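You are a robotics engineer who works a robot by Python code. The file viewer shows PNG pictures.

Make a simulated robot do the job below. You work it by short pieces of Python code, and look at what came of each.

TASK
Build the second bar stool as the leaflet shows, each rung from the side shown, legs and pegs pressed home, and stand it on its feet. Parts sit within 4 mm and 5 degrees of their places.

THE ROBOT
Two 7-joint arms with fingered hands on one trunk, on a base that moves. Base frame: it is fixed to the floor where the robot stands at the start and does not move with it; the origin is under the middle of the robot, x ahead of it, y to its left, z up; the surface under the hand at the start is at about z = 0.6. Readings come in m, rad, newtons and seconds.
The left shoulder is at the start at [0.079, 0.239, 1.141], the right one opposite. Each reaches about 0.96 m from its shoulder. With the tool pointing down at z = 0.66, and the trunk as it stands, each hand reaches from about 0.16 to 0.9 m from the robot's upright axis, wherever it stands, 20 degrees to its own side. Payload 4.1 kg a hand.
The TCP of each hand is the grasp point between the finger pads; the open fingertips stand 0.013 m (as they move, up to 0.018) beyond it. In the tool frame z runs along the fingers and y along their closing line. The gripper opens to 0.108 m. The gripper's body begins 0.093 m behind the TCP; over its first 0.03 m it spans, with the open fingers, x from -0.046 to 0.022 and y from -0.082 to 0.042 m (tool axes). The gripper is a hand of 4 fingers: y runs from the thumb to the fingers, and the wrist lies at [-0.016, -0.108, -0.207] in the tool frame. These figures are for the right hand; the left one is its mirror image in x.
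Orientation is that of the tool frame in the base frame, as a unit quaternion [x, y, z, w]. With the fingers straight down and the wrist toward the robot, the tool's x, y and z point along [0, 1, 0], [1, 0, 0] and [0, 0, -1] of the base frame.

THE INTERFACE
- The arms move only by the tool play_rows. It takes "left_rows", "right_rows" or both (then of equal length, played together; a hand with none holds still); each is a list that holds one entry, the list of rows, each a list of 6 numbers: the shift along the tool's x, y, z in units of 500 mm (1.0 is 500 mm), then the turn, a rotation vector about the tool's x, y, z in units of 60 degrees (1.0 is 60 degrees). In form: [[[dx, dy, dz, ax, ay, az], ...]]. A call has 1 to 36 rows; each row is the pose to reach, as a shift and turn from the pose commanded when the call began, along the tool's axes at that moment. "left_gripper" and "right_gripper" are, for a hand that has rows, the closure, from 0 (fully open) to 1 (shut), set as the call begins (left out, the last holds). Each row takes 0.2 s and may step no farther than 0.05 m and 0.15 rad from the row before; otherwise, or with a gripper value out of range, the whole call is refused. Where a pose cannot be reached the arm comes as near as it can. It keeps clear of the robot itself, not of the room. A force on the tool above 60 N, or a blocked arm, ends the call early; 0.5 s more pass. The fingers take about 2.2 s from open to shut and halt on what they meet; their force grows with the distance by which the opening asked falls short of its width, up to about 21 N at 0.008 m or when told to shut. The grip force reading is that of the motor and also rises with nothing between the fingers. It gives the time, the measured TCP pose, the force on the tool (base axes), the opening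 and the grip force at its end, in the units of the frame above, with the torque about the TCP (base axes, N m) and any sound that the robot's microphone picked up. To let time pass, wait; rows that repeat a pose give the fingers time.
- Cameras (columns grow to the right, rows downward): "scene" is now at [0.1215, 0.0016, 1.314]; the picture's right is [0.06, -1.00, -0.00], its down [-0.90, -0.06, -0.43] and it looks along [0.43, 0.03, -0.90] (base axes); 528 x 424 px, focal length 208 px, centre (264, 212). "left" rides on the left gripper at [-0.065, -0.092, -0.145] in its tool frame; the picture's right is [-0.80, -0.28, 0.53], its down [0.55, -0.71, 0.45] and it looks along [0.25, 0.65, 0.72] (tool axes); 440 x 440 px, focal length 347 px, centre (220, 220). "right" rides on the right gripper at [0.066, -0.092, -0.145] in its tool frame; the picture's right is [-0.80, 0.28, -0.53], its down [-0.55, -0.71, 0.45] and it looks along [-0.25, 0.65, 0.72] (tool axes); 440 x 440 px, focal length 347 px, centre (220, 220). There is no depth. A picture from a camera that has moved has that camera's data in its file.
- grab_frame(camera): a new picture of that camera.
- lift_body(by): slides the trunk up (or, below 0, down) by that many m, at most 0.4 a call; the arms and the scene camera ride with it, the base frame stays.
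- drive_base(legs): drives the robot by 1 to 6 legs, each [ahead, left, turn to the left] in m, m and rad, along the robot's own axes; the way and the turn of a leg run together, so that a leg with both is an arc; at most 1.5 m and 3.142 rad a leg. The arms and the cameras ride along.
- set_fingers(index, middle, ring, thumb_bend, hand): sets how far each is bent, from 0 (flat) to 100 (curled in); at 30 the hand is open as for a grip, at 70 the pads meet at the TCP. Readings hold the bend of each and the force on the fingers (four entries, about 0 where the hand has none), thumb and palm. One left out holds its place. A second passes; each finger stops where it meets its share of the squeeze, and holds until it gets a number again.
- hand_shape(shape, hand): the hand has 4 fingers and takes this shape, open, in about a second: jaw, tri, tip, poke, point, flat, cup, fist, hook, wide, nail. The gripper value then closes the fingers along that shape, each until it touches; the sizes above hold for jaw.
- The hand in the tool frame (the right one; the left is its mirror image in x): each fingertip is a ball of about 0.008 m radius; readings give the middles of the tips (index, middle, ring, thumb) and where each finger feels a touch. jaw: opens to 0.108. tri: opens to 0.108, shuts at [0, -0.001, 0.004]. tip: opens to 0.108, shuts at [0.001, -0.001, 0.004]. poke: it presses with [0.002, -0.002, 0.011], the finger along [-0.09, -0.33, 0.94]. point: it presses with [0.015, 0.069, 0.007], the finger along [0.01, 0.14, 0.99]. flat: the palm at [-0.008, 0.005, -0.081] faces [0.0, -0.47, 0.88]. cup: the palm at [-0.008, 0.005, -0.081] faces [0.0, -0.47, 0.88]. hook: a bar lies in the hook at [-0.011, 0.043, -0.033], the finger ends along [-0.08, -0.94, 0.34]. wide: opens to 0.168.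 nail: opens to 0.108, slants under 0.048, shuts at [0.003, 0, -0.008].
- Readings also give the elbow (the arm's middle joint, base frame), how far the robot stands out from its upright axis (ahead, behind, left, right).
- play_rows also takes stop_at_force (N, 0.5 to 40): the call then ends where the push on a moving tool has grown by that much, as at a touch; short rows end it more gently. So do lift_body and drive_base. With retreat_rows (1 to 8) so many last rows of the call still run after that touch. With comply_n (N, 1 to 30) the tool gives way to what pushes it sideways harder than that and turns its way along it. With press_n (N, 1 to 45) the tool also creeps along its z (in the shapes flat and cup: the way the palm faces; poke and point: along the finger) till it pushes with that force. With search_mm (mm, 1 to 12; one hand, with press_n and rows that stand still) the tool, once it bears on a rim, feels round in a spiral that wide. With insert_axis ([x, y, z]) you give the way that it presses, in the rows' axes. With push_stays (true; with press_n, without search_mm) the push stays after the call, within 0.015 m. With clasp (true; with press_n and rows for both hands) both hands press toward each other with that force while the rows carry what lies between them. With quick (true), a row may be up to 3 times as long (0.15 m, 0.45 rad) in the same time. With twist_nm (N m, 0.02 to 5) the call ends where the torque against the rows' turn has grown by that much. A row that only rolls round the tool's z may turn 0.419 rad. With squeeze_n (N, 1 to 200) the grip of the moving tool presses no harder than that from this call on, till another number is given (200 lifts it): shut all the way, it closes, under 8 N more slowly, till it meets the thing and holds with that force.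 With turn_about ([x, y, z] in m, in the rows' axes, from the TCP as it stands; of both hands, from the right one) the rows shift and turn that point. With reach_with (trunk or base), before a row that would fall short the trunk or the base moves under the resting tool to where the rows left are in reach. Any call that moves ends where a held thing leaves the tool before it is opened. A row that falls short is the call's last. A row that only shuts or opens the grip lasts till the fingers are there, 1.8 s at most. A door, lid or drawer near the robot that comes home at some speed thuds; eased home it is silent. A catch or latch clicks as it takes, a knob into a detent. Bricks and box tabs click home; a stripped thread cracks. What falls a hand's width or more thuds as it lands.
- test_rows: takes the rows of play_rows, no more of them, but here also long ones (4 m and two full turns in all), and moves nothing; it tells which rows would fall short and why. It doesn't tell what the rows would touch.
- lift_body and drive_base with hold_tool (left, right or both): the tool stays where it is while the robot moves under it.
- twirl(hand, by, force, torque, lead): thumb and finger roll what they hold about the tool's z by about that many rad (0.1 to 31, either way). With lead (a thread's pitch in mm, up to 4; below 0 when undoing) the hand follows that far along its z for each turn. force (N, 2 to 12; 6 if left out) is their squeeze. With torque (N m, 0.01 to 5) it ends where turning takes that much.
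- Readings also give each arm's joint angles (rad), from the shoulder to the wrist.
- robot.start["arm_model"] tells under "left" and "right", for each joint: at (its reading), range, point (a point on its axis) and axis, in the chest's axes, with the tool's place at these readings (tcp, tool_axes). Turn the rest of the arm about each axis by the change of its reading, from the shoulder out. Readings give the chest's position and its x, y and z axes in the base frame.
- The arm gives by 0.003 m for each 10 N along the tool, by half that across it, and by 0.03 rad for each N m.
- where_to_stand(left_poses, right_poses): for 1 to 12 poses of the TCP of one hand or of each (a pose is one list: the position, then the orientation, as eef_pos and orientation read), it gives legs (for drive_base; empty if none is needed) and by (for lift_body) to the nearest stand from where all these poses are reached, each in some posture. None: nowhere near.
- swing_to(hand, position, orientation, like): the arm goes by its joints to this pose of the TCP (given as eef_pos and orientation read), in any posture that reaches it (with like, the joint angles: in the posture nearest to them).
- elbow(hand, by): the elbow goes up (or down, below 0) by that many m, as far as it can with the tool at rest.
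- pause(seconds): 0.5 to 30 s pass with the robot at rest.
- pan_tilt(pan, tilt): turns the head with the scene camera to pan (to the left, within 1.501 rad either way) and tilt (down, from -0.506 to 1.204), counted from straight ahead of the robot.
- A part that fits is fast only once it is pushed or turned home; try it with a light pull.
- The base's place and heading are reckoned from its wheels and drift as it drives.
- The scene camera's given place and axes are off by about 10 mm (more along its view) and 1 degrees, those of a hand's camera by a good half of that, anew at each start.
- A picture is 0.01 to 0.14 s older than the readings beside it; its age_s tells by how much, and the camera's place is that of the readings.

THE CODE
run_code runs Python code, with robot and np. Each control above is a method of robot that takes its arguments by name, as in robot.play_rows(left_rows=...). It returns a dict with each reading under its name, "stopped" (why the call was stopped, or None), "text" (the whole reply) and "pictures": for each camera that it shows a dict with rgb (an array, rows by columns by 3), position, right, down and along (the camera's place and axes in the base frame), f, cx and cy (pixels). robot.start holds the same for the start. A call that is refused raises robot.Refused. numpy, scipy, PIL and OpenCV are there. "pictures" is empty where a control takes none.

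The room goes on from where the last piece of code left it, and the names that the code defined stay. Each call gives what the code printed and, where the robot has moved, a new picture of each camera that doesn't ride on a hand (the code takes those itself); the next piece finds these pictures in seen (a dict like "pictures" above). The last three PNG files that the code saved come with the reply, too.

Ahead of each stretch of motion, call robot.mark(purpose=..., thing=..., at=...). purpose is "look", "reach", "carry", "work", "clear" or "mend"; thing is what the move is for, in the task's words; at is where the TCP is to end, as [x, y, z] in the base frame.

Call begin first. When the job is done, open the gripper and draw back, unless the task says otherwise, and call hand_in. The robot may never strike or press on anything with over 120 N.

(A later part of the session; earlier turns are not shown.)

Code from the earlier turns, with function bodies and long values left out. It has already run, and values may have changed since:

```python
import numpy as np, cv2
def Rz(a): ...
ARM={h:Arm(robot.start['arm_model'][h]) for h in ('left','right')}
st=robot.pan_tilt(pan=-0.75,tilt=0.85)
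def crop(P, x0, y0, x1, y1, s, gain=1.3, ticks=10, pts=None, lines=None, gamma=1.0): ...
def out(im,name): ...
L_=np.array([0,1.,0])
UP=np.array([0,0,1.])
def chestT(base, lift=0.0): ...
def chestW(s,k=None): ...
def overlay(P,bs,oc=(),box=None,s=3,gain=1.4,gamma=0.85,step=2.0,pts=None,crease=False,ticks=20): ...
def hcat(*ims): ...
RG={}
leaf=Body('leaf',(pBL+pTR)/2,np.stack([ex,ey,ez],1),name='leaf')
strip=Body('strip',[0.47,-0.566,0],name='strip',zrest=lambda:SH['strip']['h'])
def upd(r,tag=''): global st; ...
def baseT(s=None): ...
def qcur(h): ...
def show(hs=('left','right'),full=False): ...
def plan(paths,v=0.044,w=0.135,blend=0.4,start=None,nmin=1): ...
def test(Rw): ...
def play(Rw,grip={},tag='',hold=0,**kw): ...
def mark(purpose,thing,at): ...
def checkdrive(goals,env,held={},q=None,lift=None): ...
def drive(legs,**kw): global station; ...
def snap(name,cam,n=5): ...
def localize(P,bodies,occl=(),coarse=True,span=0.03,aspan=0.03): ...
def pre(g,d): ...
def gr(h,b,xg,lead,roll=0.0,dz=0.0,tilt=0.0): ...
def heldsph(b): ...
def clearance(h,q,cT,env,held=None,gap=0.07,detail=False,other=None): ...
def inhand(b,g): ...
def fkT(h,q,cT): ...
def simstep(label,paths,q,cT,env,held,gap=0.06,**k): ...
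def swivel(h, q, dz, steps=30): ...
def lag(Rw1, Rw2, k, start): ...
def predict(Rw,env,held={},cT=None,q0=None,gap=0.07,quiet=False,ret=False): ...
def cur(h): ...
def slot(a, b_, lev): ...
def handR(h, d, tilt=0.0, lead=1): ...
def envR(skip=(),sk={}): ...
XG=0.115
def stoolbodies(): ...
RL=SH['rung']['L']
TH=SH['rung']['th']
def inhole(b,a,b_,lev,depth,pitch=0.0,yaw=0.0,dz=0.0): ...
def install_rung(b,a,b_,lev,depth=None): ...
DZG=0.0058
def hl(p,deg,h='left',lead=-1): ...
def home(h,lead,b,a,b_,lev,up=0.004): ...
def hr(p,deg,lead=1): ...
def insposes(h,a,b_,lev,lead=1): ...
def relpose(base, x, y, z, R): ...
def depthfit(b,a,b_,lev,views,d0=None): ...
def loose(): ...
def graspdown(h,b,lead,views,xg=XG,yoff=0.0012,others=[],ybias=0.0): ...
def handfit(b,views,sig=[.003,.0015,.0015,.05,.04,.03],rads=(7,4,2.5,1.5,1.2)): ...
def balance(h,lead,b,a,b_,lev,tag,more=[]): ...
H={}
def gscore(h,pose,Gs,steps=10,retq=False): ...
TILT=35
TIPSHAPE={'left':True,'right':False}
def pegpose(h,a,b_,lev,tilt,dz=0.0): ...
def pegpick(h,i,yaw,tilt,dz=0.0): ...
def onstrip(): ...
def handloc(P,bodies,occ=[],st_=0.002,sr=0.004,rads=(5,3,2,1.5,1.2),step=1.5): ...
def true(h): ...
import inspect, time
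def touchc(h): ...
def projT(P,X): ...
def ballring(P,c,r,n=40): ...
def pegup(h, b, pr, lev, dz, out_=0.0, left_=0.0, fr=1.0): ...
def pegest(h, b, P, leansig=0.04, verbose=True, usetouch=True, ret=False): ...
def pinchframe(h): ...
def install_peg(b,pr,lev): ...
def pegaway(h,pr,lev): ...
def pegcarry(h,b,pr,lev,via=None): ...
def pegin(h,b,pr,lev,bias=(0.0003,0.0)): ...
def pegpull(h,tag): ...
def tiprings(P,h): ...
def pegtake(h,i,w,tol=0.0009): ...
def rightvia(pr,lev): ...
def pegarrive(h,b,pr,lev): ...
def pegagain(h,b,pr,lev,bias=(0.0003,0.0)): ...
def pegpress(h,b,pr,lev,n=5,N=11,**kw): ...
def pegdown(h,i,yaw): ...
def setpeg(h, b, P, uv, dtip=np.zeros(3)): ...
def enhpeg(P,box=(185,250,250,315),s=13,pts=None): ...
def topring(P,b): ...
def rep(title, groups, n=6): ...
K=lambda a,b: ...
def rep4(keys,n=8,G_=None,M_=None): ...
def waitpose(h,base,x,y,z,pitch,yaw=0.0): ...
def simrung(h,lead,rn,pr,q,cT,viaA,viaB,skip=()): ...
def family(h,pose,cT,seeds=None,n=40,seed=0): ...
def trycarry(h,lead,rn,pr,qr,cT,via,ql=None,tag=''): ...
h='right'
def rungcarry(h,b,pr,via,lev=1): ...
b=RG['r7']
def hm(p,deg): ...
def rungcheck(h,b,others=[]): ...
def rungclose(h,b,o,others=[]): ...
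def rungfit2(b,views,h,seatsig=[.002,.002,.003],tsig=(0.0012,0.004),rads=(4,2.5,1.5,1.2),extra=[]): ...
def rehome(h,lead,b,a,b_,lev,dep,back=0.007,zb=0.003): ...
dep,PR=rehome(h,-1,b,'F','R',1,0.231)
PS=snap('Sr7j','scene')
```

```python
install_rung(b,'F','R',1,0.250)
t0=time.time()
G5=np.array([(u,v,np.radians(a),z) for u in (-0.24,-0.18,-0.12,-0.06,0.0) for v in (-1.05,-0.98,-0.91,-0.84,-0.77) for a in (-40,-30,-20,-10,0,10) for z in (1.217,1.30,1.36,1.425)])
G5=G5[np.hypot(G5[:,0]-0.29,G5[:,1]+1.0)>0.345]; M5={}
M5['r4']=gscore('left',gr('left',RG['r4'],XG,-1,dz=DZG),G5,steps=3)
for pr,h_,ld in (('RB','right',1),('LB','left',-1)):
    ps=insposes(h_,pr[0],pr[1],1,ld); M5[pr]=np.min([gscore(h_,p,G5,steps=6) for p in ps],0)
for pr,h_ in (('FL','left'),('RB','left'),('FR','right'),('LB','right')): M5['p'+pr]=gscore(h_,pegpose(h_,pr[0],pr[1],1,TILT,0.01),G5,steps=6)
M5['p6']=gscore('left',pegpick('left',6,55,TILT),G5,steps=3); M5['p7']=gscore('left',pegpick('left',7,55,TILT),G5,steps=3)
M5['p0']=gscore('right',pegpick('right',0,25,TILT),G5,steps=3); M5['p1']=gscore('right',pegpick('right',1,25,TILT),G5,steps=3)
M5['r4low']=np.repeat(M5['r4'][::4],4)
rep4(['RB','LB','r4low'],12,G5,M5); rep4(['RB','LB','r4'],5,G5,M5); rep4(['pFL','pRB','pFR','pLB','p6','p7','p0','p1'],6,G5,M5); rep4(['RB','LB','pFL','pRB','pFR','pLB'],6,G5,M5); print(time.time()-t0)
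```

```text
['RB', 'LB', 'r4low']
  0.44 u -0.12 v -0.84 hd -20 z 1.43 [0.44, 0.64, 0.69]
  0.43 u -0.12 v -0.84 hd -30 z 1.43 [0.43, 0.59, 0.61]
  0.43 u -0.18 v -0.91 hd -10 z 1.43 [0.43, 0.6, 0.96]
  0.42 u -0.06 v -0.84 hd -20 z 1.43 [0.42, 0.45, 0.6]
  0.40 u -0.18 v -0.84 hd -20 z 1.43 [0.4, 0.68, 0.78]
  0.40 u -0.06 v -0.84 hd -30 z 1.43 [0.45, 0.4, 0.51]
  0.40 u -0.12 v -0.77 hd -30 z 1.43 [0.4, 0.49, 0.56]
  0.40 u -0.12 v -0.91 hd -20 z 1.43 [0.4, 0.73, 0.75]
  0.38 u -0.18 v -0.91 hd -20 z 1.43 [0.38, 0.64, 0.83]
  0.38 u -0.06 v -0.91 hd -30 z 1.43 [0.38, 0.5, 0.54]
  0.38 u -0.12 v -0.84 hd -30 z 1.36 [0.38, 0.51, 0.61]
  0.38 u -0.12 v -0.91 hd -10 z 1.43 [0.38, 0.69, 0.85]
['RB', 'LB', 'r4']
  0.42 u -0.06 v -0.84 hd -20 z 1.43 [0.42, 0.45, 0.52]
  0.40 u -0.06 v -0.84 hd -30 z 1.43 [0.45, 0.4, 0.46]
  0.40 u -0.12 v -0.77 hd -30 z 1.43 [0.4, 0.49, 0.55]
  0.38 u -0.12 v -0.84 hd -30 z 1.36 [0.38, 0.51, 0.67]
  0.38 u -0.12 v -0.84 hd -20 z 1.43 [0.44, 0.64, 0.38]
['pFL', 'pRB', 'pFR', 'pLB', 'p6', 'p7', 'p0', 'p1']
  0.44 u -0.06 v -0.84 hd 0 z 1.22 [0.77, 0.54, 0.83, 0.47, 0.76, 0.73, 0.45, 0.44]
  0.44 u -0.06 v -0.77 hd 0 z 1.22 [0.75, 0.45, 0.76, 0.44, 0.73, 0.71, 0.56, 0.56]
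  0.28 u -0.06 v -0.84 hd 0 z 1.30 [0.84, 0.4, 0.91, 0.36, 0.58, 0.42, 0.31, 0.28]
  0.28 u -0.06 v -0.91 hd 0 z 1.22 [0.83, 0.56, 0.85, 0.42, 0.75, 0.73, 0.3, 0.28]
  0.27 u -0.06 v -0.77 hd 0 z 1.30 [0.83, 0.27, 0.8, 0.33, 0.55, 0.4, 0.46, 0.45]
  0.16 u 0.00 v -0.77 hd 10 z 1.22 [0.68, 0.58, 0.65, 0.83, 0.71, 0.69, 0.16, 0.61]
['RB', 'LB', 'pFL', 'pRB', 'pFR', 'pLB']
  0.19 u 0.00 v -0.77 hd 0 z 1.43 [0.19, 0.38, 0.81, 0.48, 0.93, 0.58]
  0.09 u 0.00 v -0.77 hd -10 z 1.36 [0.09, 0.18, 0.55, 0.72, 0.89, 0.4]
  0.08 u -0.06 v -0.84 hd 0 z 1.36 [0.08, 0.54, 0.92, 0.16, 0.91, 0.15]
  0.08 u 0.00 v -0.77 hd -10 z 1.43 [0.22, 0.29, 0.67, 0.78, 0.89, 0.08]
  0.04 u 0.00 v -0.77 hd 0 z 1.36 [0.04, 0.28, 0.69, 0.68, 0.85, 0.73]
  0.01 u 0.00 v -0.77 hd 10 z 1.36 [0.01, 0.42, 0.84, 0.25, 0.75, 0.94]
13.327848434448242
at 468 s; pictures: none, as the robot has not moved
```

```python
h='right'; c=cur(h); e,d=slot('F','R',1); b=RG['r3']; g3=gr(h,b,XG,1,dz=DZG); gp=pre(g3,0.05); cT=chestW(st); bQ=baseT()
RwA=plan({h:[(c[0]-d*0.05,c[1]),hr((0.30,-0.62,0.88),115),pre(gp,0.05),gp]}); q,W=predict(RwA,envR(('r3',)),{},gap=0.04,ret=True); test(RwA)
q=simstep('down',{h:[g3]},q,cT,envR(('r3',)),{},gap=0.036)
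Cs=(-0.09,-0.84,np.radians(-21)); hh={'right':heldsph(inhand(b,g3))}
tR_=relpose(bQ,0.39,-0.27,0.72,handR('right',Rz(np.radians(-10))@L_))
q=simstep('travel',{h:[pre(g3,0.06),tR_]},q,cT,envR(('r3',)),hh,gap=0.02)
legs_=checkdrive([(-0.15,-0.70,-0.1),Cs],envR(('r3',)),hh,q)
cTC=chestT(Cs,cT[0][2]-1.1388); svT=dict(TIPSHAPE); TIPSHAPE['left']=False
g4=gr('left',RG['r4'],XG,-1,dz=DZG)
q=simstep('r4',{'left':[pre(g4,0.07),g4]},q,cTC,envR(('r3','r4')),hh,gap=0.036)
hh['left']=heldsph(inhand(RG['r4'],g4)); qpick=dict(q)
cTH=chestT(Cs,1.425-1.1388); print({h_:fkT(h_,q[h_],cTH)[0].round(3) for h_ in ARM})
psR=insposes('right','R','B',1,1); psL=insposes('left','L','B',1,-1); E=envR(('r3','r4'))
print(psR[0][0],psL[0][0])
for lab,vR,vL in (('1',[hr((0.36,-1.22,0.965),47)],[hl((0.36,-0.44,0.93),30),hl((0.39,-0.57,1.0),-35)]),('2',[hr((0.36,-1.22,0.965),47)],[hl((0.42,-0.42,0.95),10),hl((0.39,-0.57,1.0),-40)])):
    q2=simstep('carry'+lab,{'right':vR+[psR[0]],'left':vL+[psL[0]]},q,cTH,E,hh,gap=0.02)
    q2=simstep('ins',{'right':psR[1:],'left':psL[1:]},q2,cTH,E,{},gap=0.04,blend=0.05)
TIPSHAPE.update(svT)
GC=np.array([[Cs[0],Cs[1],Cs[2],1.425]])
for h_,ps in (('right',psR),('left',psL)):
    for k in (0,1,4): print(h_,k,[x.round(2) for x in gscore(h_,ps[k],GC,steps=6,retq=True)])
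```

```text
right rows 18 err 0.000/0.00 margin 0.26 qend [ 0.18  0.39 -0.67  1.71 -0.04 -1.11  0.82] FL:fing@0=0.026 FL1:fing@0=0.040 FR1:fing@0=0.013 r4:fing@17=0.053
  test: every row is in reach
down
  right rows 3 err 0.000/0.00 margin 0.76 qend [ 0.17  0.36 -0.69  1.55 -0.09 -0.97  0.85] r4:fing@2=0.036
travel
  right rows 8 err 0.000/0.00 margin 0.28 qend [-0.28  0.56 -0.58  2.24 -0.2  -1.26  0.92] r4:fing@0=0.045
legs [[0.021, -0.548, -0.103], [0.091, -0.123, -0.267]] left/lwall:elb@0.0=0.090 left/seat:fing@1.0=0.075 left/FL:fing@1.0=0.099 left/BL:fing@1.0=0.052 left/FR0:fing@1.0=0.098 left/FL0:fing@1.0=0.049 left/LB0:fing@1.0=0.071 left/pegs:fing@0.4=0.010 left/r4:fing@0.1=0.068 right/FL:fing@0.7=0.096 right/FL0:fing@0.8=0.097 right/pegs:fing@0.3=0.062 right/r4:fing@0.1=0.090 base/tleg:@1.0=0.092
r4
  left rows 12 err 0.000/0.00 margin 0.32 qend [-0.7   1.04 -0.31  1.51 -0.64 -0.16  1.89] pegs:fing@3=0.029
{'left': array([ 0.342, -0.344,  0.823]), 'right': array([ 0.178, -1.237,  0.929])}
[ 0.4448 -1.1236  0.9654] [ 0.4274 -0.6209  1.0014]
carry1
  right rows 20 err 0.000/0.00 margin 0.28 qend [ 0.37  0.06 -0.67  1.63 -0.3  -1.58  1.12] FR:held@19=0.006 FR1:held@19=0.024
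  left rows 20 err 0.000/0.00 margin 0.41 qend [ 0.25  1.25 -0.63  1.57 -1.24  1.35  1.26] BL:held@19=0.006 FL1:held@19=0.024
ins
  right rows 14 err 0.000/0.00 margin 0.34 qend [ 0.35 -0.01 -0.73  1.55 -0.29 -1.22  1.43] FL:wr@3=0.002 FR:fing@13=0.009 FR1:fing@13=0.024 body:elb@12=0.041
  left rows 14 err 0.000/0.00 margin 0.57 qend [ 0.24  1.13 -0.52  1.43 -1.16  1.16  0.9 ] BL:fing@13=0.011 FL1:fing@13=0.040
carry2
  right rows 20 err 0.000/0.00 margin 0.28 qend [ 0.37  0.06 -0.67  1.63 -0.3  -1.58  1.12] FR:held@19=0.006 FR1:held@19=0.024
  left rows 20 err 0.000/0.00 margin 0.45 qend [ 0.24  1.24 -0.62  1.57 -1.25  1.36  1.26] BL:held@19=0.006 FL1:held@19=0.024
ins
  right rows 14 err 0.000/0.00 margin 0.34 qend [ 0.35 -0.01 -0.73  1.55 -0.29 -1.22  1.43] FL:wr@3=0.002 FR:fing@13=0.009 FR1:fing@13=0.024 body:elb@12=0.041
  left rows 14 err 0.000/0.00 margin 0.57 qend [ 0.23  1.12 -0.51  1.43 -1.17  1.17  0.9 ] BL:fing@13=0.011 FL1:fing@13=0.040
right 0 [array([0.44]), array([[ 0.36,  0.05, -0.65,  1.62, -0.32, -1.57,  1.09]])]
right 1 [array([0.45]), array([[ 1.11,  0.29, -1.59,  1.47,  0.52, -1.46,  2.02]])]
right 4 [array([0.76]), array([[ 0.81,  0.4 , -1.4 ,  1.64,  0.08, -1.24,  2.17]])]
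left 0 [array([0.55]), array([[ 0.18,  1.22, -0.44,  1.97,  1.8 , -1.39, -1.47]])]
left 1 [array([0.75]), array([[ 0.85,  1.28, -1.23,  1.76,  2.08, -1.08, -1.58]])]
left 4 [array([0.69]), array([[ 0.5 ,  1.36, -0.89,  1.82,  2.09, -0.85, -1.96]])]
at 468 s; pictures: scene
```

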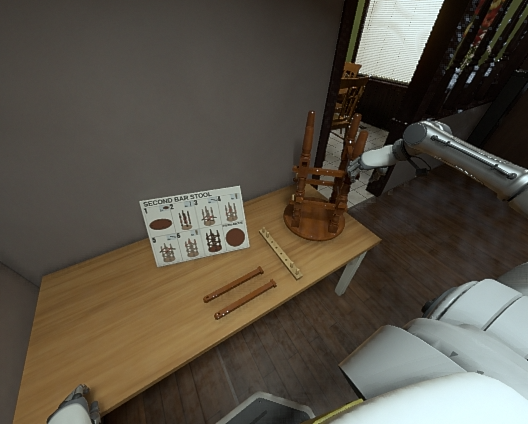

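```python
wL=waitpose('left',bQ,0.42,0.31,0.755,30,12)
Rw=lag(RwA,plan({'left':[wL]},nmin=6),8,{'left':cur('left')}); q,W=predict(Rw,envR(('r3',)),{},gap=0.04,ret=True); print('left elbow v',(cT[0]+cT[1]@ARM['left'].fk(q['left'])[2][3]).round(3))
mark('reach','rung',gp[0]); play(Rw,grip={h:0.66},tag='over r3'); show()
PR=snap('Rr3','right'); PS=snap('Sr3','scene')
out(hcat(overlay(PR,loose()+[strip],s=2.2),overlay(PS,stoolbodies()+loose(),box=(270,100,420,250),s=6.45,step=3)),'a.png')
```

```text
right rows 18 err 0.000/0.00 margin 0.26 qend [ 0.18  0.39 -0.67  1.71 -0.04 -1.11  0.82] FL:fing@0=0.026 FL1:fing@0=0.040 FR1:fing@0=0.013 r4:fing@17=0.053
  left rows 18 err 0.000/0.00 margin 0.45 qend [-0.4   0.66 -0.59  2.06 -0.93 -0.82  1.5 ] lwall:elb@13=0.046
left elbow v [-0.205  0.304  0.922]
t=472.6 stopped=None base [-0.145 -0.152  0.003] chest z 1.218 | left joints allow a turn about the tool's z of: [2.443, -1.396] | right joints allow a turn about the tool's z of: [1.222, -4.189]
  left p [0.2746 0.1585 0.7544] F [-0.5  0.3 -0.3] M [0. 0. 0.] gap 0.0293 grip 0.0 ff [0.0, 0.1, 0.1, 0.0, 0.1, 0.1] q [-0.4   0.66 -0.59  2.06 -0.94 -0.83  1.51]
  right p [ 0.4285 -0.3308  0.6642] F [-0.   0.2  1.1] M [-0.02 -0.   -0.03] gap 0.0377 grip 0.1 ff [0.1, 0.0, 0.1, 0.0, 0.1, 0.0] q [ 0.17  0.36 -0.63  1.69 -0.06 -1.12  0.78]
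at 473 s; pictures: scene, a.png
```

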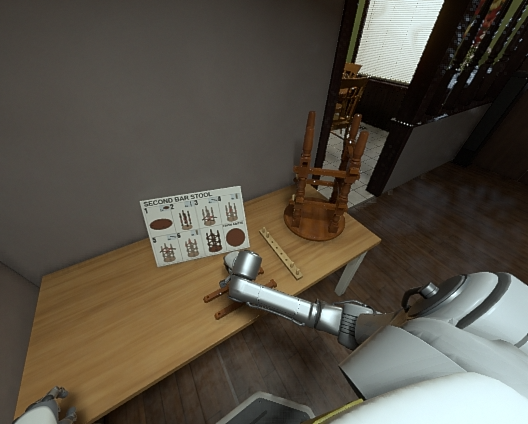

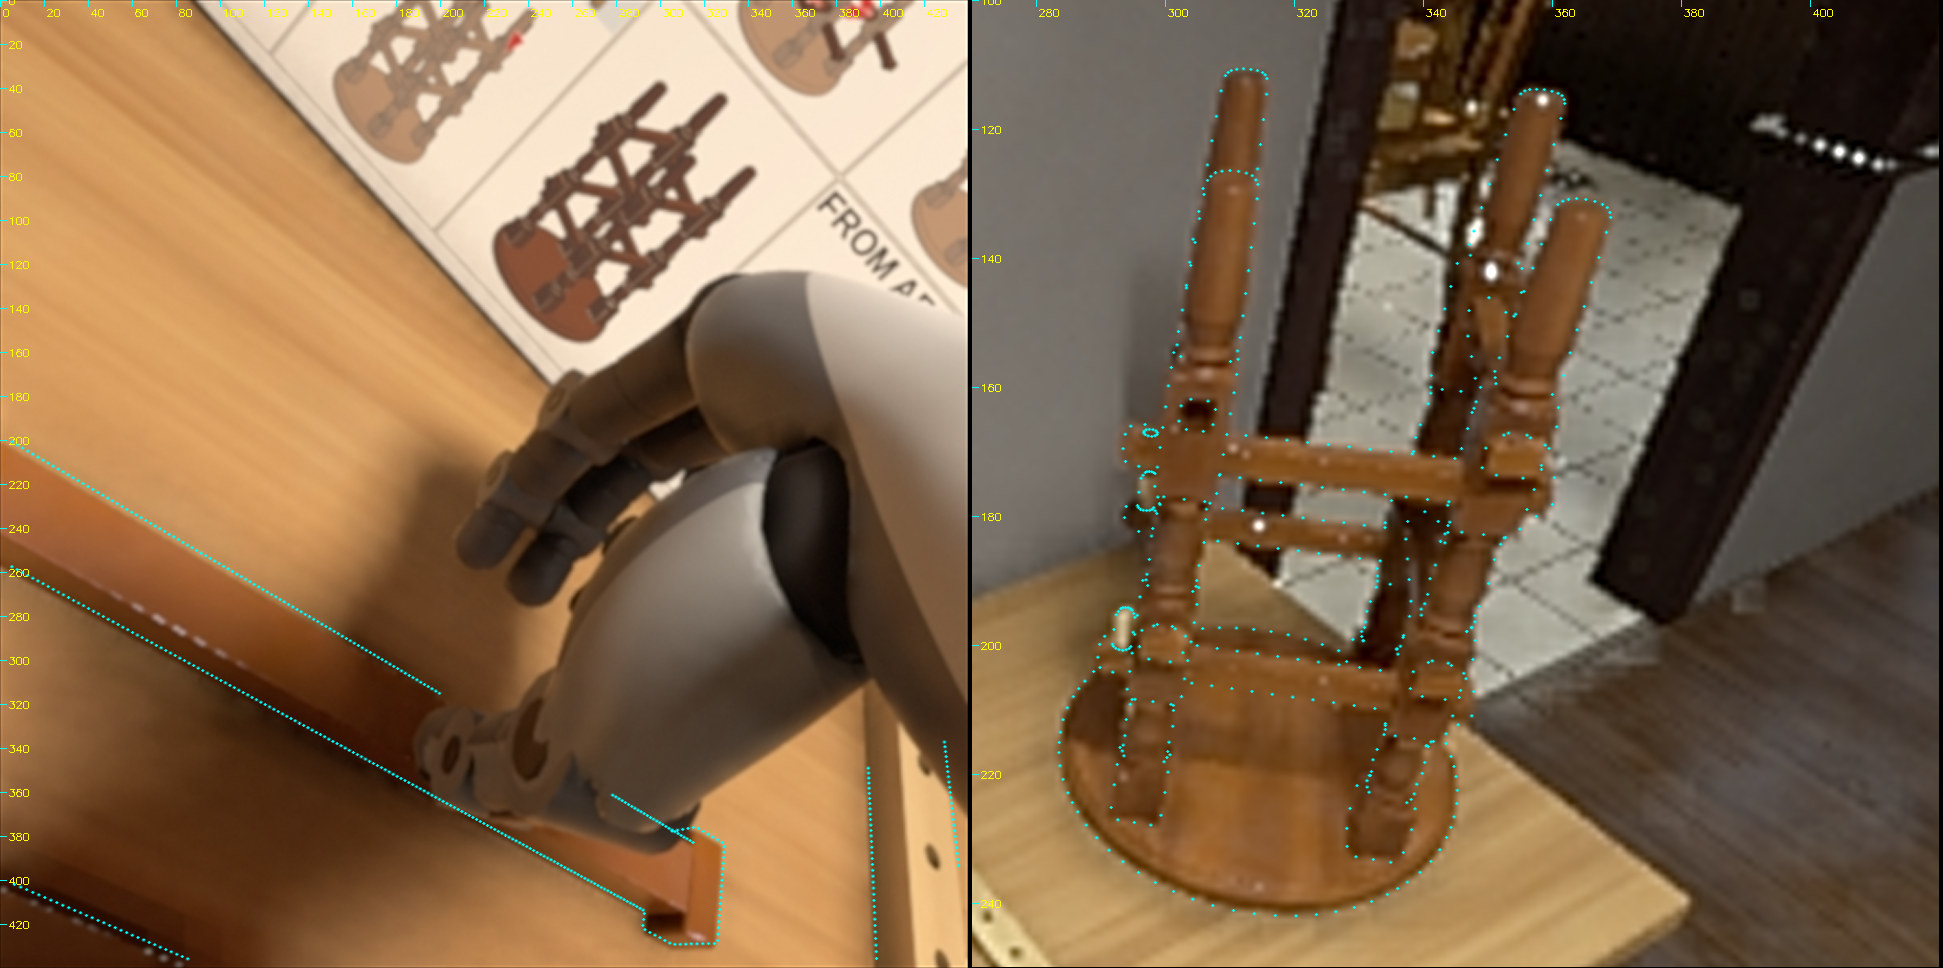

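```python
g=graspdown(h,b,1,[PR,PS],yoff=0.0012)
o,PR=rungcheck(h,b,[RG['r4'],strip])
if abs(o[1])<0.006 and np.linalg.norm(st[h+'_ft_force'])<2.5: rungclose(h,b,o,[RG['r4'],strip])
```

```text
Rr3 n=232 med=0.09 | Sr3 n=28 med=0.17
   r3:xyc [-0.7  0.2 -0.7] +- [0.6 0.8 3.7]
  right rows 3 err 0.000/0.00 margin 0.73 qend [ 0.15  0.33 -0.65  1.54 -0.09 -0.97  0.8 ] r4:fing@1=0.037
t=473.6 stopped=None base [-0.145 -0.152  0.003] chest z 1.218 | right joints allow a turn about the tool's z of: [1.222, -4.014]
  right p [ 0.4232 -0.3294  0.6161] F [-0.2 -0.   0.8] M [-0.02 -0.01  0.02] gap 0.0377 grip 0.2 ff [0.0, 0.0, 0.1, 0.1, 0.0, 0.0] q [ 0.15  0.34 -0.66  1.56 -0.1  -0.97  0.81]
  TCP over table 0.0166 miss [0.0006 0.0004 0.0011]
Rr3b n=516 med=0.15
   r3:xyc [0.4 0.2 0. ] +- [0.1 0.7 2. ]
rung centre in tool [-0.1 -2.   6.3] axis [ 1.    -0.002 -0.003]
t=475.9 stopped=None base [-0.145 -0.152  0.003] chest z 1.218 | left_mean force: [-0.02, -0.11, -0.05] | right_mean force: [-0.01, -0.18, 0.08] | right_touch: [[0.0084, 0.0076, 0.0038], [-0.0093, 0.0079, 0.0035], [-0.0283, 0.0066, -0.0002], [-0.0004, -0.0122, 0.0024]] | right joints allow a turn about the tool's z of: [1.222, -4.014]
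  right p [ 0.4231 -0.3292  0.616 ] F [-0.7 -0.7  0.3] M [-0.04 -0.03  0.03] gap 0.0167 grip 21.1 ff [11.1, 3.9, 2.4, 0.0, 17.3, 0.0] q [ 0.15  0.34 -0.66  1.56 -0.1  -0.97  0.81]
     tips [[0.0072, 0.0129, 0.004], [-0.0098, 0.0129, 0.0029], [-0.0282, 0.0128, -0.0007], [-0.0001, -0.0182, 0.0034]] bend [66.0, 67.0, 67.0, 62.0]
Rr3c n=560 med=0.11
   r3:xyc [ -0.1   0.1 -26.5] +- [0.1 0.7 2.1]
in hand [-0.0002 -0.0021  0.006 ] axis [ 0.9997  0.0246 -0.0008]
at 476 s; pictures: scene, a.png
```

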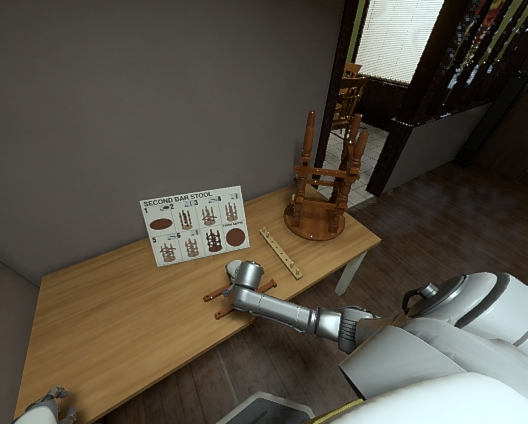

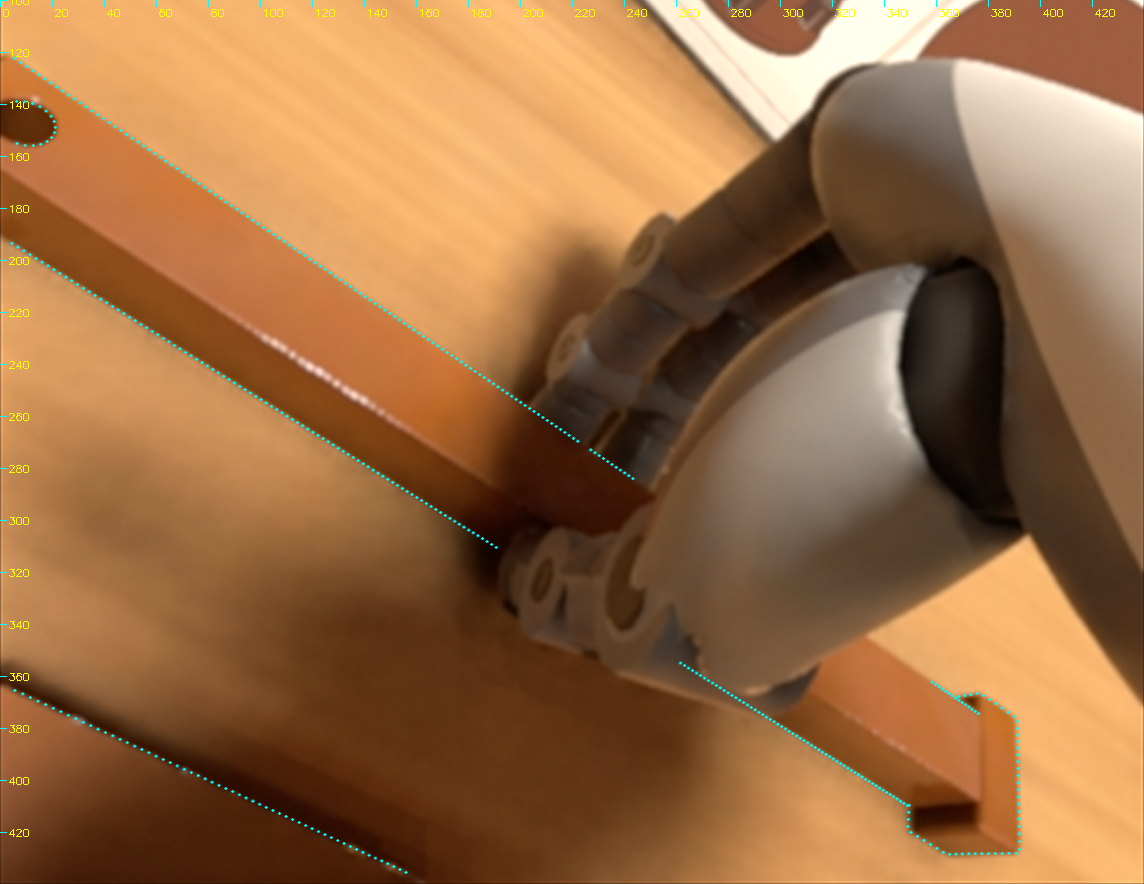

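```python
c=cur(h); tR_=relpose(bQ,0.40,-0.28,0.72,handR('right',Rz(np.radians(-15))@L_))
RwT=plan({h:[pre(c,0.06),tR_]},start={h:pre(c,0.025)}); RwT={h:[pre(c,0.008),pre(c,0.025)]+RwT[h]}
q=predict(RwT,envR(),H,gap=0.02); test(RwT)
legs_=checkdrive([(-0.15,-0.70,-0.1),Cs],envR(),H,q)
E=envR(('r4',))
for dz in (0,0.05,0.1,0.15,0.2):
    q2=dict(q); q2['left']=qpick['left']; q2['right']=swivel('right',q['right'],dz)
    qq,W=predict(plan({'right':[hr((0.36,-1.22,0.965),47),psR[0]]},start={'right':fkT('right',q2['right'],cTH)}),E,H,cTH,q2,0.02,True,True); w1=W['right']
    qq,W=predict(plan({'right':psR[1:]},start={'right':psR[0]},blend=0.05),E,{},cTH,qq,0.04,True,True); w2=W['right']
    print(dz,'m %.2f %.2f'%(w1['margin'],w2['margin']),w2['Q'][3].round(2),' '.join('%s:%s=%.3f'%(k,v[1],v[0]) for w in (w1,w2) for k,v in w['worst'].items() if v[0]<0.06 and v[1] not in('fing','held')))
```

```text
right rows 10 err 0.000/0.00 margin 0.31 qend [-0.28  0.5  -0.52  2.21 -0.21 -1.29  0.92] pegs:held@6=0.059 r4:fing@0=0.045
  test: every row is in reach
legs [[0.021, -0.548, -0.103], [0.091, -0.123, -0.267]] left/lwall:elb@0.0=0.049 left/BL:fing@1.0=0.049 left/FL0:fing@1.0=0.053 left/LB0:fing@1.0=0.041 left/PFL0:fing@1.0=0.086 left/pegs:fing@0.5=0.070 right/FL:fing@0.7=0.085 right/FR0:fing@0.7=0.095 right/FL0:fing@0.7=0.087 right/pegs:held@0.4=0.057 right/r4:held@0.3=0.089 base/tleg:@1.0=0.092
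0 m 0.32 0.34 [ 0.53 -0.07 -0.74  1.35 -0.29 -1.55  1.25] FL:wr=0.001 body:elb=0.039
0.05 m 0.31 0.37 [ 0.61  0.05 -0.91  1.39 -0.12 -1.59  1.4 ] FL:wr=0.011
0.1 m 0.30 0.35 [ 0.73  0.16 -1.1   1.44  0.07 -1.6   1.59] FL:wr=0.025
0.15 m 0.28 0.38 [ 0.87  0.26 -1.3   1.49  0.26 -1.58  1.78] FL:cam=0.038
0.2 m 0.28 0.45 [ 1.04  0.32 -1.53  1.53  0.45 -1.51  1.99] FL:cam=0.038
at 476 s; pictures: scene
```

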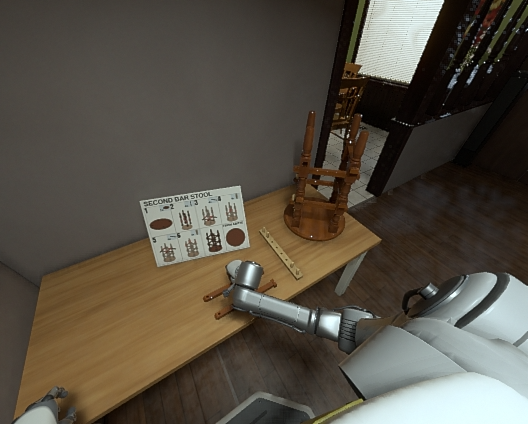

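```python
Cs=(-0.10,-0.835,np.radians(-20))
mark('carry','rung',psR[0][0]); play(RwT,tag='r3 travel'); show((h,))
legs_=checkdrive([(-0.155,-0.70,-0.1),Cs],envR(),H,{h_:qcur(h_) for h_ in ARM})
drive(legs_); show()
upd(robot.pan_tilt(pan=0.35,tilt=0.8),'pan')
PS=snap('C0','scene'); localize(PS,loose()+stoolbodies()+[strip]+onstrip(),[leaf]); print(baseT())
out(overlay(PS,loose()+stoolbodies()+[strip]+onstrip()+[b],box=(120,80,450,370),s=4,step=3),'a.png')
```

```text
t=479.2 stopped=None base [-0.145 -0.152  0.003] chest z 1.219 | right_touch: [[0.0086, 0.008, 0.0038], [-0.0101, 0.0078, 0.0029], [-0.0272, 0.0066, 0.0003], [-0.0008, -0.0123, 0.004]] | right joints allow a turn about the tool's z of: [1.396, -5.585]
  right p [ 0.2555 -0.4307  0.7178] F [-0.3 -0.1 -0.5] M [ 0.01  0.03 -0.02] gap 0.0142 grip 20.7 ff [11.5, 5.1, 2.4, 0.0, 18.9, 0.0] q [-0.28  0.5  -0.52  2.21 -0.23 -1.29  0.92]
legs [[0.016, -0.548, -0.103], [0.084, -0.12, -0.249]] left/lwall:elb@0.0=0.050 left/BL:fing@1.0=0.065 left/FL0:fing@1.0=0.071 left/LB0:fing@1.0=0.056 left/PFL0:fing@1.0=0.098 left/pegs:fing@0.6=0.070 right/FL:fing@0.7=0.091 right/FL0:fing@0.7=0.092 right/pegs:held@0.4=0.060 right/r4:held@0.0=0.092
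t=483.9 stopped=None base [-0.099 -0.828 -0.338] chest z 1.217 | right_touch: [[0.0091, 0.0084, 0.0038], [-0.0096, 0.0069, 0.0033], [-0.0285, 0.0067, 0.0004], [-0.0005, -0.0131, 0.0031]]
  left p [ 0.4011 -0.679   0.7541] F [ 0.   1.4 -0.4] M [-0.02 -0.    0.  ] gap 0.0293 grip 0.0 ff [0.0, 0.0, 0.0, 0.1, 0.1, 0.0] q [-0.4   0.66 -0.59  2.06 -0.94 -0.83  1.51]
  right p [ 0.184  -1.2283  0.7189] F [-0.4 -1.  -0.9] M [-0.    0.01  0.  ] gap 0.0142 grip 21.0 ff [11.4, 4.8, 2.2, 0.1, 18.6, 0.0] q [-0.28  0.5  -0.52  2.21 -0.22 -1.29  0.92]
coarse [14.7925 -0.003  -0.003  -0.01  ]
C0 n=1028 med=0.19
   base [ 0.9 -3.   3. ] +- [0.2 0.4 0.6]
base now [-0.1014 -0.8338 -0.3447]
[-0.1014 -0.8338 -0.3447]
at 486 s; pictures: scene, a.png
```

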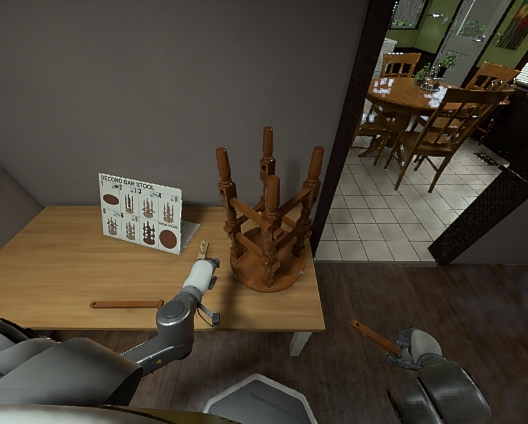

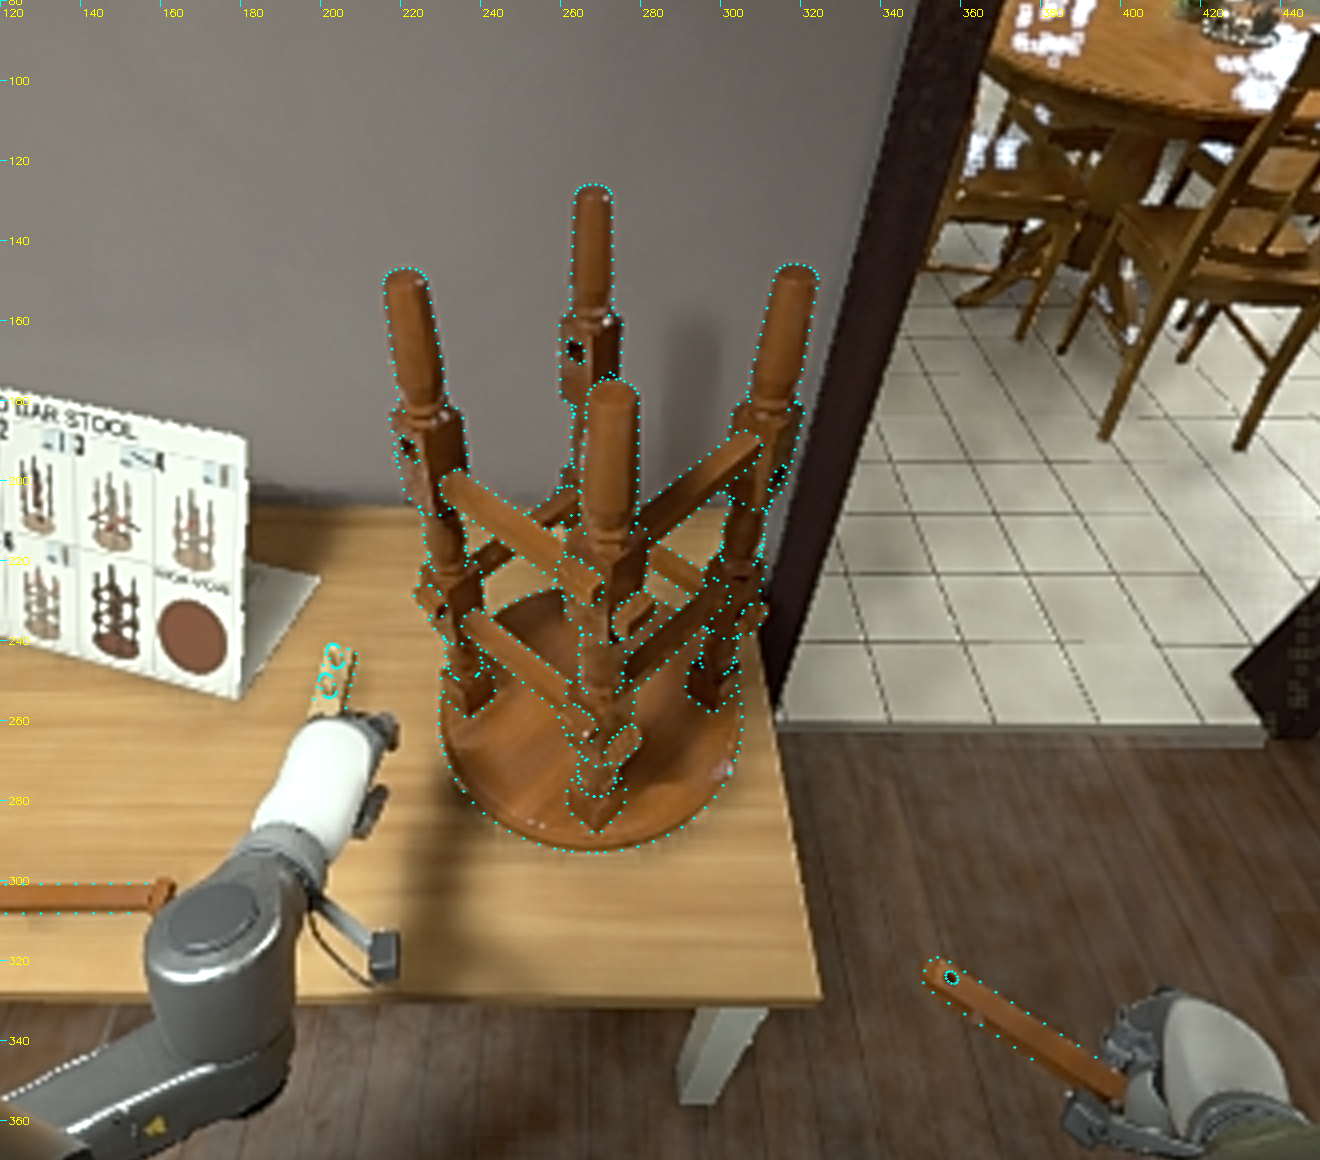

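```python
h='left'; b=RG['r4']; TIPSHAPE['left']=False; cT=chestW(st)
print(clearance('left',qcur('left'),cT,envR(),None,0.108))
g4=gr(h,b,XG,-1,dz=DZG); gp=pre(g4,0.05); Rw=plan({h:[pre(gp,0.04),gp]},nmin=8); q=predict(Rw,envR(('r4',)),H,gap=0.108); test(Rw)
if clearance('left',qcur('left'),cT,envR(),None,0.108)[0]>0.02:
    mark('reach','rung',gp[0]); upd(robot.hand_shape(shape='jaw',hand='left'),'jaw')
    play(Rw,grip={h:0.66},tag='over r4',squeeze_n=200); show((h,),full=True)
    PL=snap('Lr4','left'); PS=snap('Sr4','scene')
    out(overlay(PL,loose()+[strip]+onstrip(),s=2.2),'a.png')
```

```text
(np.float64(0.06551740792636997), 'LB0:fing')
  left rows 11 err 0.000/0.00 margin 0.32 qend [-0.75  1.16 -0.3   1.72 -0.37 -0.29  1.71] 
  test: every row is in reach
t=489.2 stopped=None base [-0.101 -0.834 -0.345] chest z 1.217 | right_touch: [[0.0092, 0.007, 0.0043], [-0.0097, 0.0076, 0.0032], [-0.0267, 0.0066, -0.0001], [-0.001, -0.0128, 0.0031]] | left joints allow a turn about the tool's z of: [5.236, -2.443]
  left p [ 0.3403 -0.3444  0.6651] F [ 0.2 -1.1 -0.2] M [-0.03 -0.01  0.03] gap 0.0382 grip 0.0 ff [0.1, 0.0, 0.1, 0.0, 0.1, 0.0] q [-0.76  1.15 -0.29  1.71 -0.39 -0.28  1.71]
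     tips [[-0.0089, 0.0269, 0.0038], [0.0105, 0.0268, 0.0045], [0.0268, 0.0264, 0.0004], [0.0026, -0.0269, 0.0029]] bend [56.0, 56.0, 56.0, 55.0]
at 489 s; pictures: scene, a.png
```

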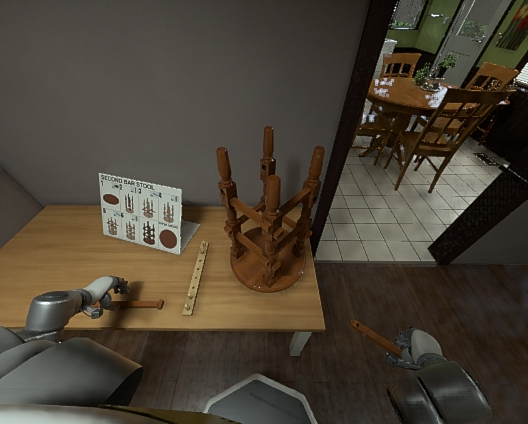

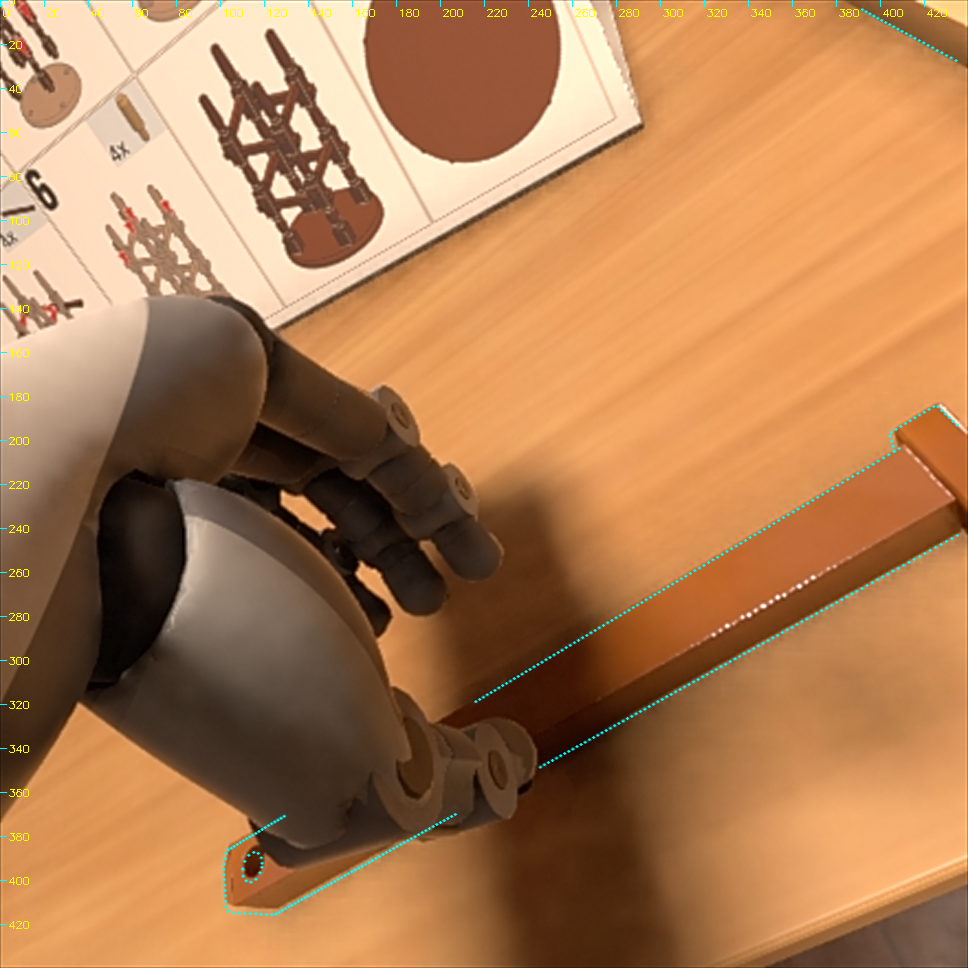

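```python
g=graspdown(h,b,-1,[PL,PS],yoff=0.0012)
o,PL=rungcheck(h,b,[strip])
if abs(o[1])<0.006 and np.linalg.norm(st[h+'_ft_force'])<2.5: rungclose(h,b,o,[strip])
```

```text
Lr4 n=266 med=0.08 | Sr4 n=36 med=0.14
   r4:xyc [ 0.7  0.1 -5.2] +- [0.6 0.6 3.7]
  left rows 5 err 0.000/0.00 margin 0.44 qend [-0.64  1.04 -0.35  1.56 -0.42 -0.23  1.67] 
t=490.7 stopped=None base [-0.101 -0.834 -0.345] chest z 1.217 | right_touch: [[0.0094, 0.0071, 0.004], [-0.009, 0.0071, 0.003], [-0.0266, 0.0074, 0.0001], [-0.0012, -0.0127, 0.0033]] | left joints allow a turn about the tool's z of: [5.236, -2.793]
  left p [ 0.3458 -0.3417  0.6159] F [-0.2 -0.6 -0.2] M [ 0.01 -0.02 -0.01] gap 0.0381 grip 0.1 ff [0.0, 0.0, 0.0, 0.0, 0.1, 0.0] q [-0.64  1.03 -0.34  1.55 -0.41 -0.22  1.65]
  TCP over table 0.0164 miss [0.0024 0.0022 0.0009]
Lr4b n=461 med=0.12
   r4:xyc [ 0.  -0.1  0.5] +- [0.7 0.7 3.8]
rung centre in tool [-2.2 -3.6  6.5] axis [ 1.  0. -0.]
t=492.2 stopped=None base [-0.101 -0.834 -0.345] chest z 1.217 | left_mean force: [0.34, 0.04, 0.49] | left_touch: [[-0.009, 0.0048, 0.0049], None, None, [0.0009, -0.0144, 0.0026]] | right_mean force: [0.22, -0.23, -0.54] | right_touch: [[0.0089, 0.0072, 0.0037], [-0.0102, 0.0066, 0.003], [-0.0267, 0.0073, 0.0005], [-0.0008, -0.0125, 0.0033]] | left joints allow a turn about the tool's z of: [5.236, -2.793]
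  left p [ 0.3437 -0.3423  0.615 ] F [ 0.5 -0.4  0.3] M [ 0.03 -0.03  0.  ] gap 0.0155 grip 14.7 ff [1.4, 0.2, 0.0, 0.0, 1.0, 0.1] q [-0.65  1.03 -0.33  1.55 -0.41 -0.21  1.64]
     tips [[-0.0093, 0.0106, 0.0053], [0.0096, 0.0123, 0.0043], [0.0272, 0.0123, -0.0002], [0.001, -0.0228, 0.0037]] bend [66.0, 66.0, 67.0, 60.0]
Lr4c n=477 med=0.11
   r4:xyc [-1.9 -0.6  9.2] +- [0.6 0.7 4.1]
in hand [-0.0024 -0.0044  0.0058] axis [ 1.    -0.009 -0.   ]
at 492 s; pictures: scene, a.png
```

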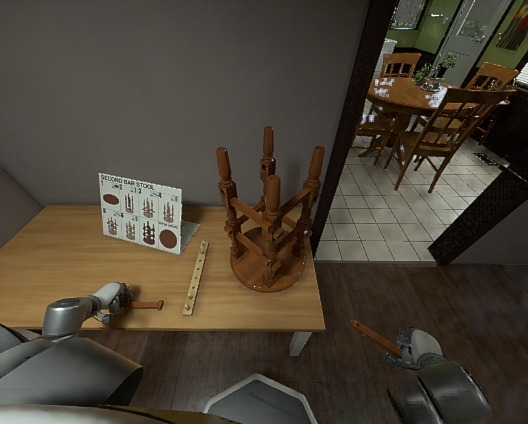

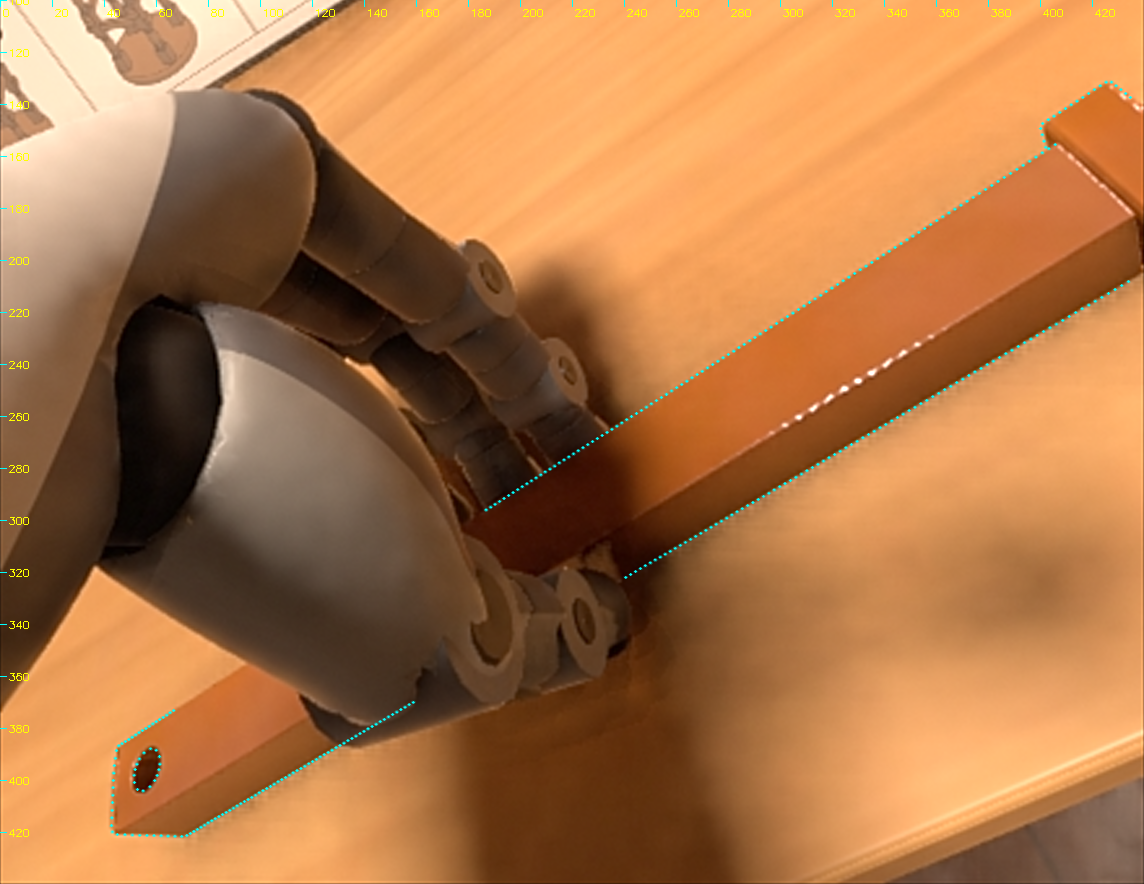

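```python
c=cur(h); play({h:[c]*3},grip={h:1.0},tag='finish grip'); show((h,),full=True)
PL=snap('Lr4c2','left'); handfit(b,[PL],sig=[.001,.002,.0007,.02,.01,.04]); H[h]=heldsph(b)
out(overlay(PL,[b],box=(0,100,440,440),s=2.2,gain=1.6),'a.png')
```

```text
t=493.3 stopped=None base [-0.101 -0.834 -0.345] chest z 1.217 | left_mean force: [0.1, 0.08, 0.05] | left_touch: [[-0.0091, 0.0079, 0.0033], [0.0097, 0.005, 0.0046], [0.0272, 0.0047, 0.0], [0.0009, -0.0145, 0.0034]] | right_mean force: [0.11, -0.24, -0.93] | right_touch: [[0.0078, 0.0069, 0.0043], [-0.0097, 0.0068, 0.0031], [-0.0283, 0.0065, -0.0008], [-0.0019, -0.0135, 0.0029]] | left joints allow a turn about the tool's z of: [5.236, -2.793]
  left p [ 0.3436 -0.3422  0.6149] F [0.6 0.4 0.7] M [0.02 0.01 0.  ] gap 0.0115 grip 21.1 ff [10.6, 6.9, 3.1, 0.0, 20.5, 0.0] q [-0.65  1.03 -0.33  1.55 -0.41 -0.22  1.64]
     tips [[-0.0092, 0.0111, 0.0037], [0.0102, 0.0111, 0.0036], [0.0275, 0.0107, 0.0], [0.0006, -0.0185, 0.0031]] bend [67.0, 67.0, 68.0, 62.0]
Lr4c2 n=503 med=0.11
   r4:xyzabc [ -0.1   1.2  -0.3  -1.2  -0.9 -21.2] +- [0.1 0.1 0.1 2.1 1.5 0.9]
r4 in hand [-0.0025 -0.0032  0.0056] axis [ 0.9995 -0.0301  0.0009] side [-0.0301 -0.9995  0.0023]
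at 493 s; pictures: scene, a.png
```

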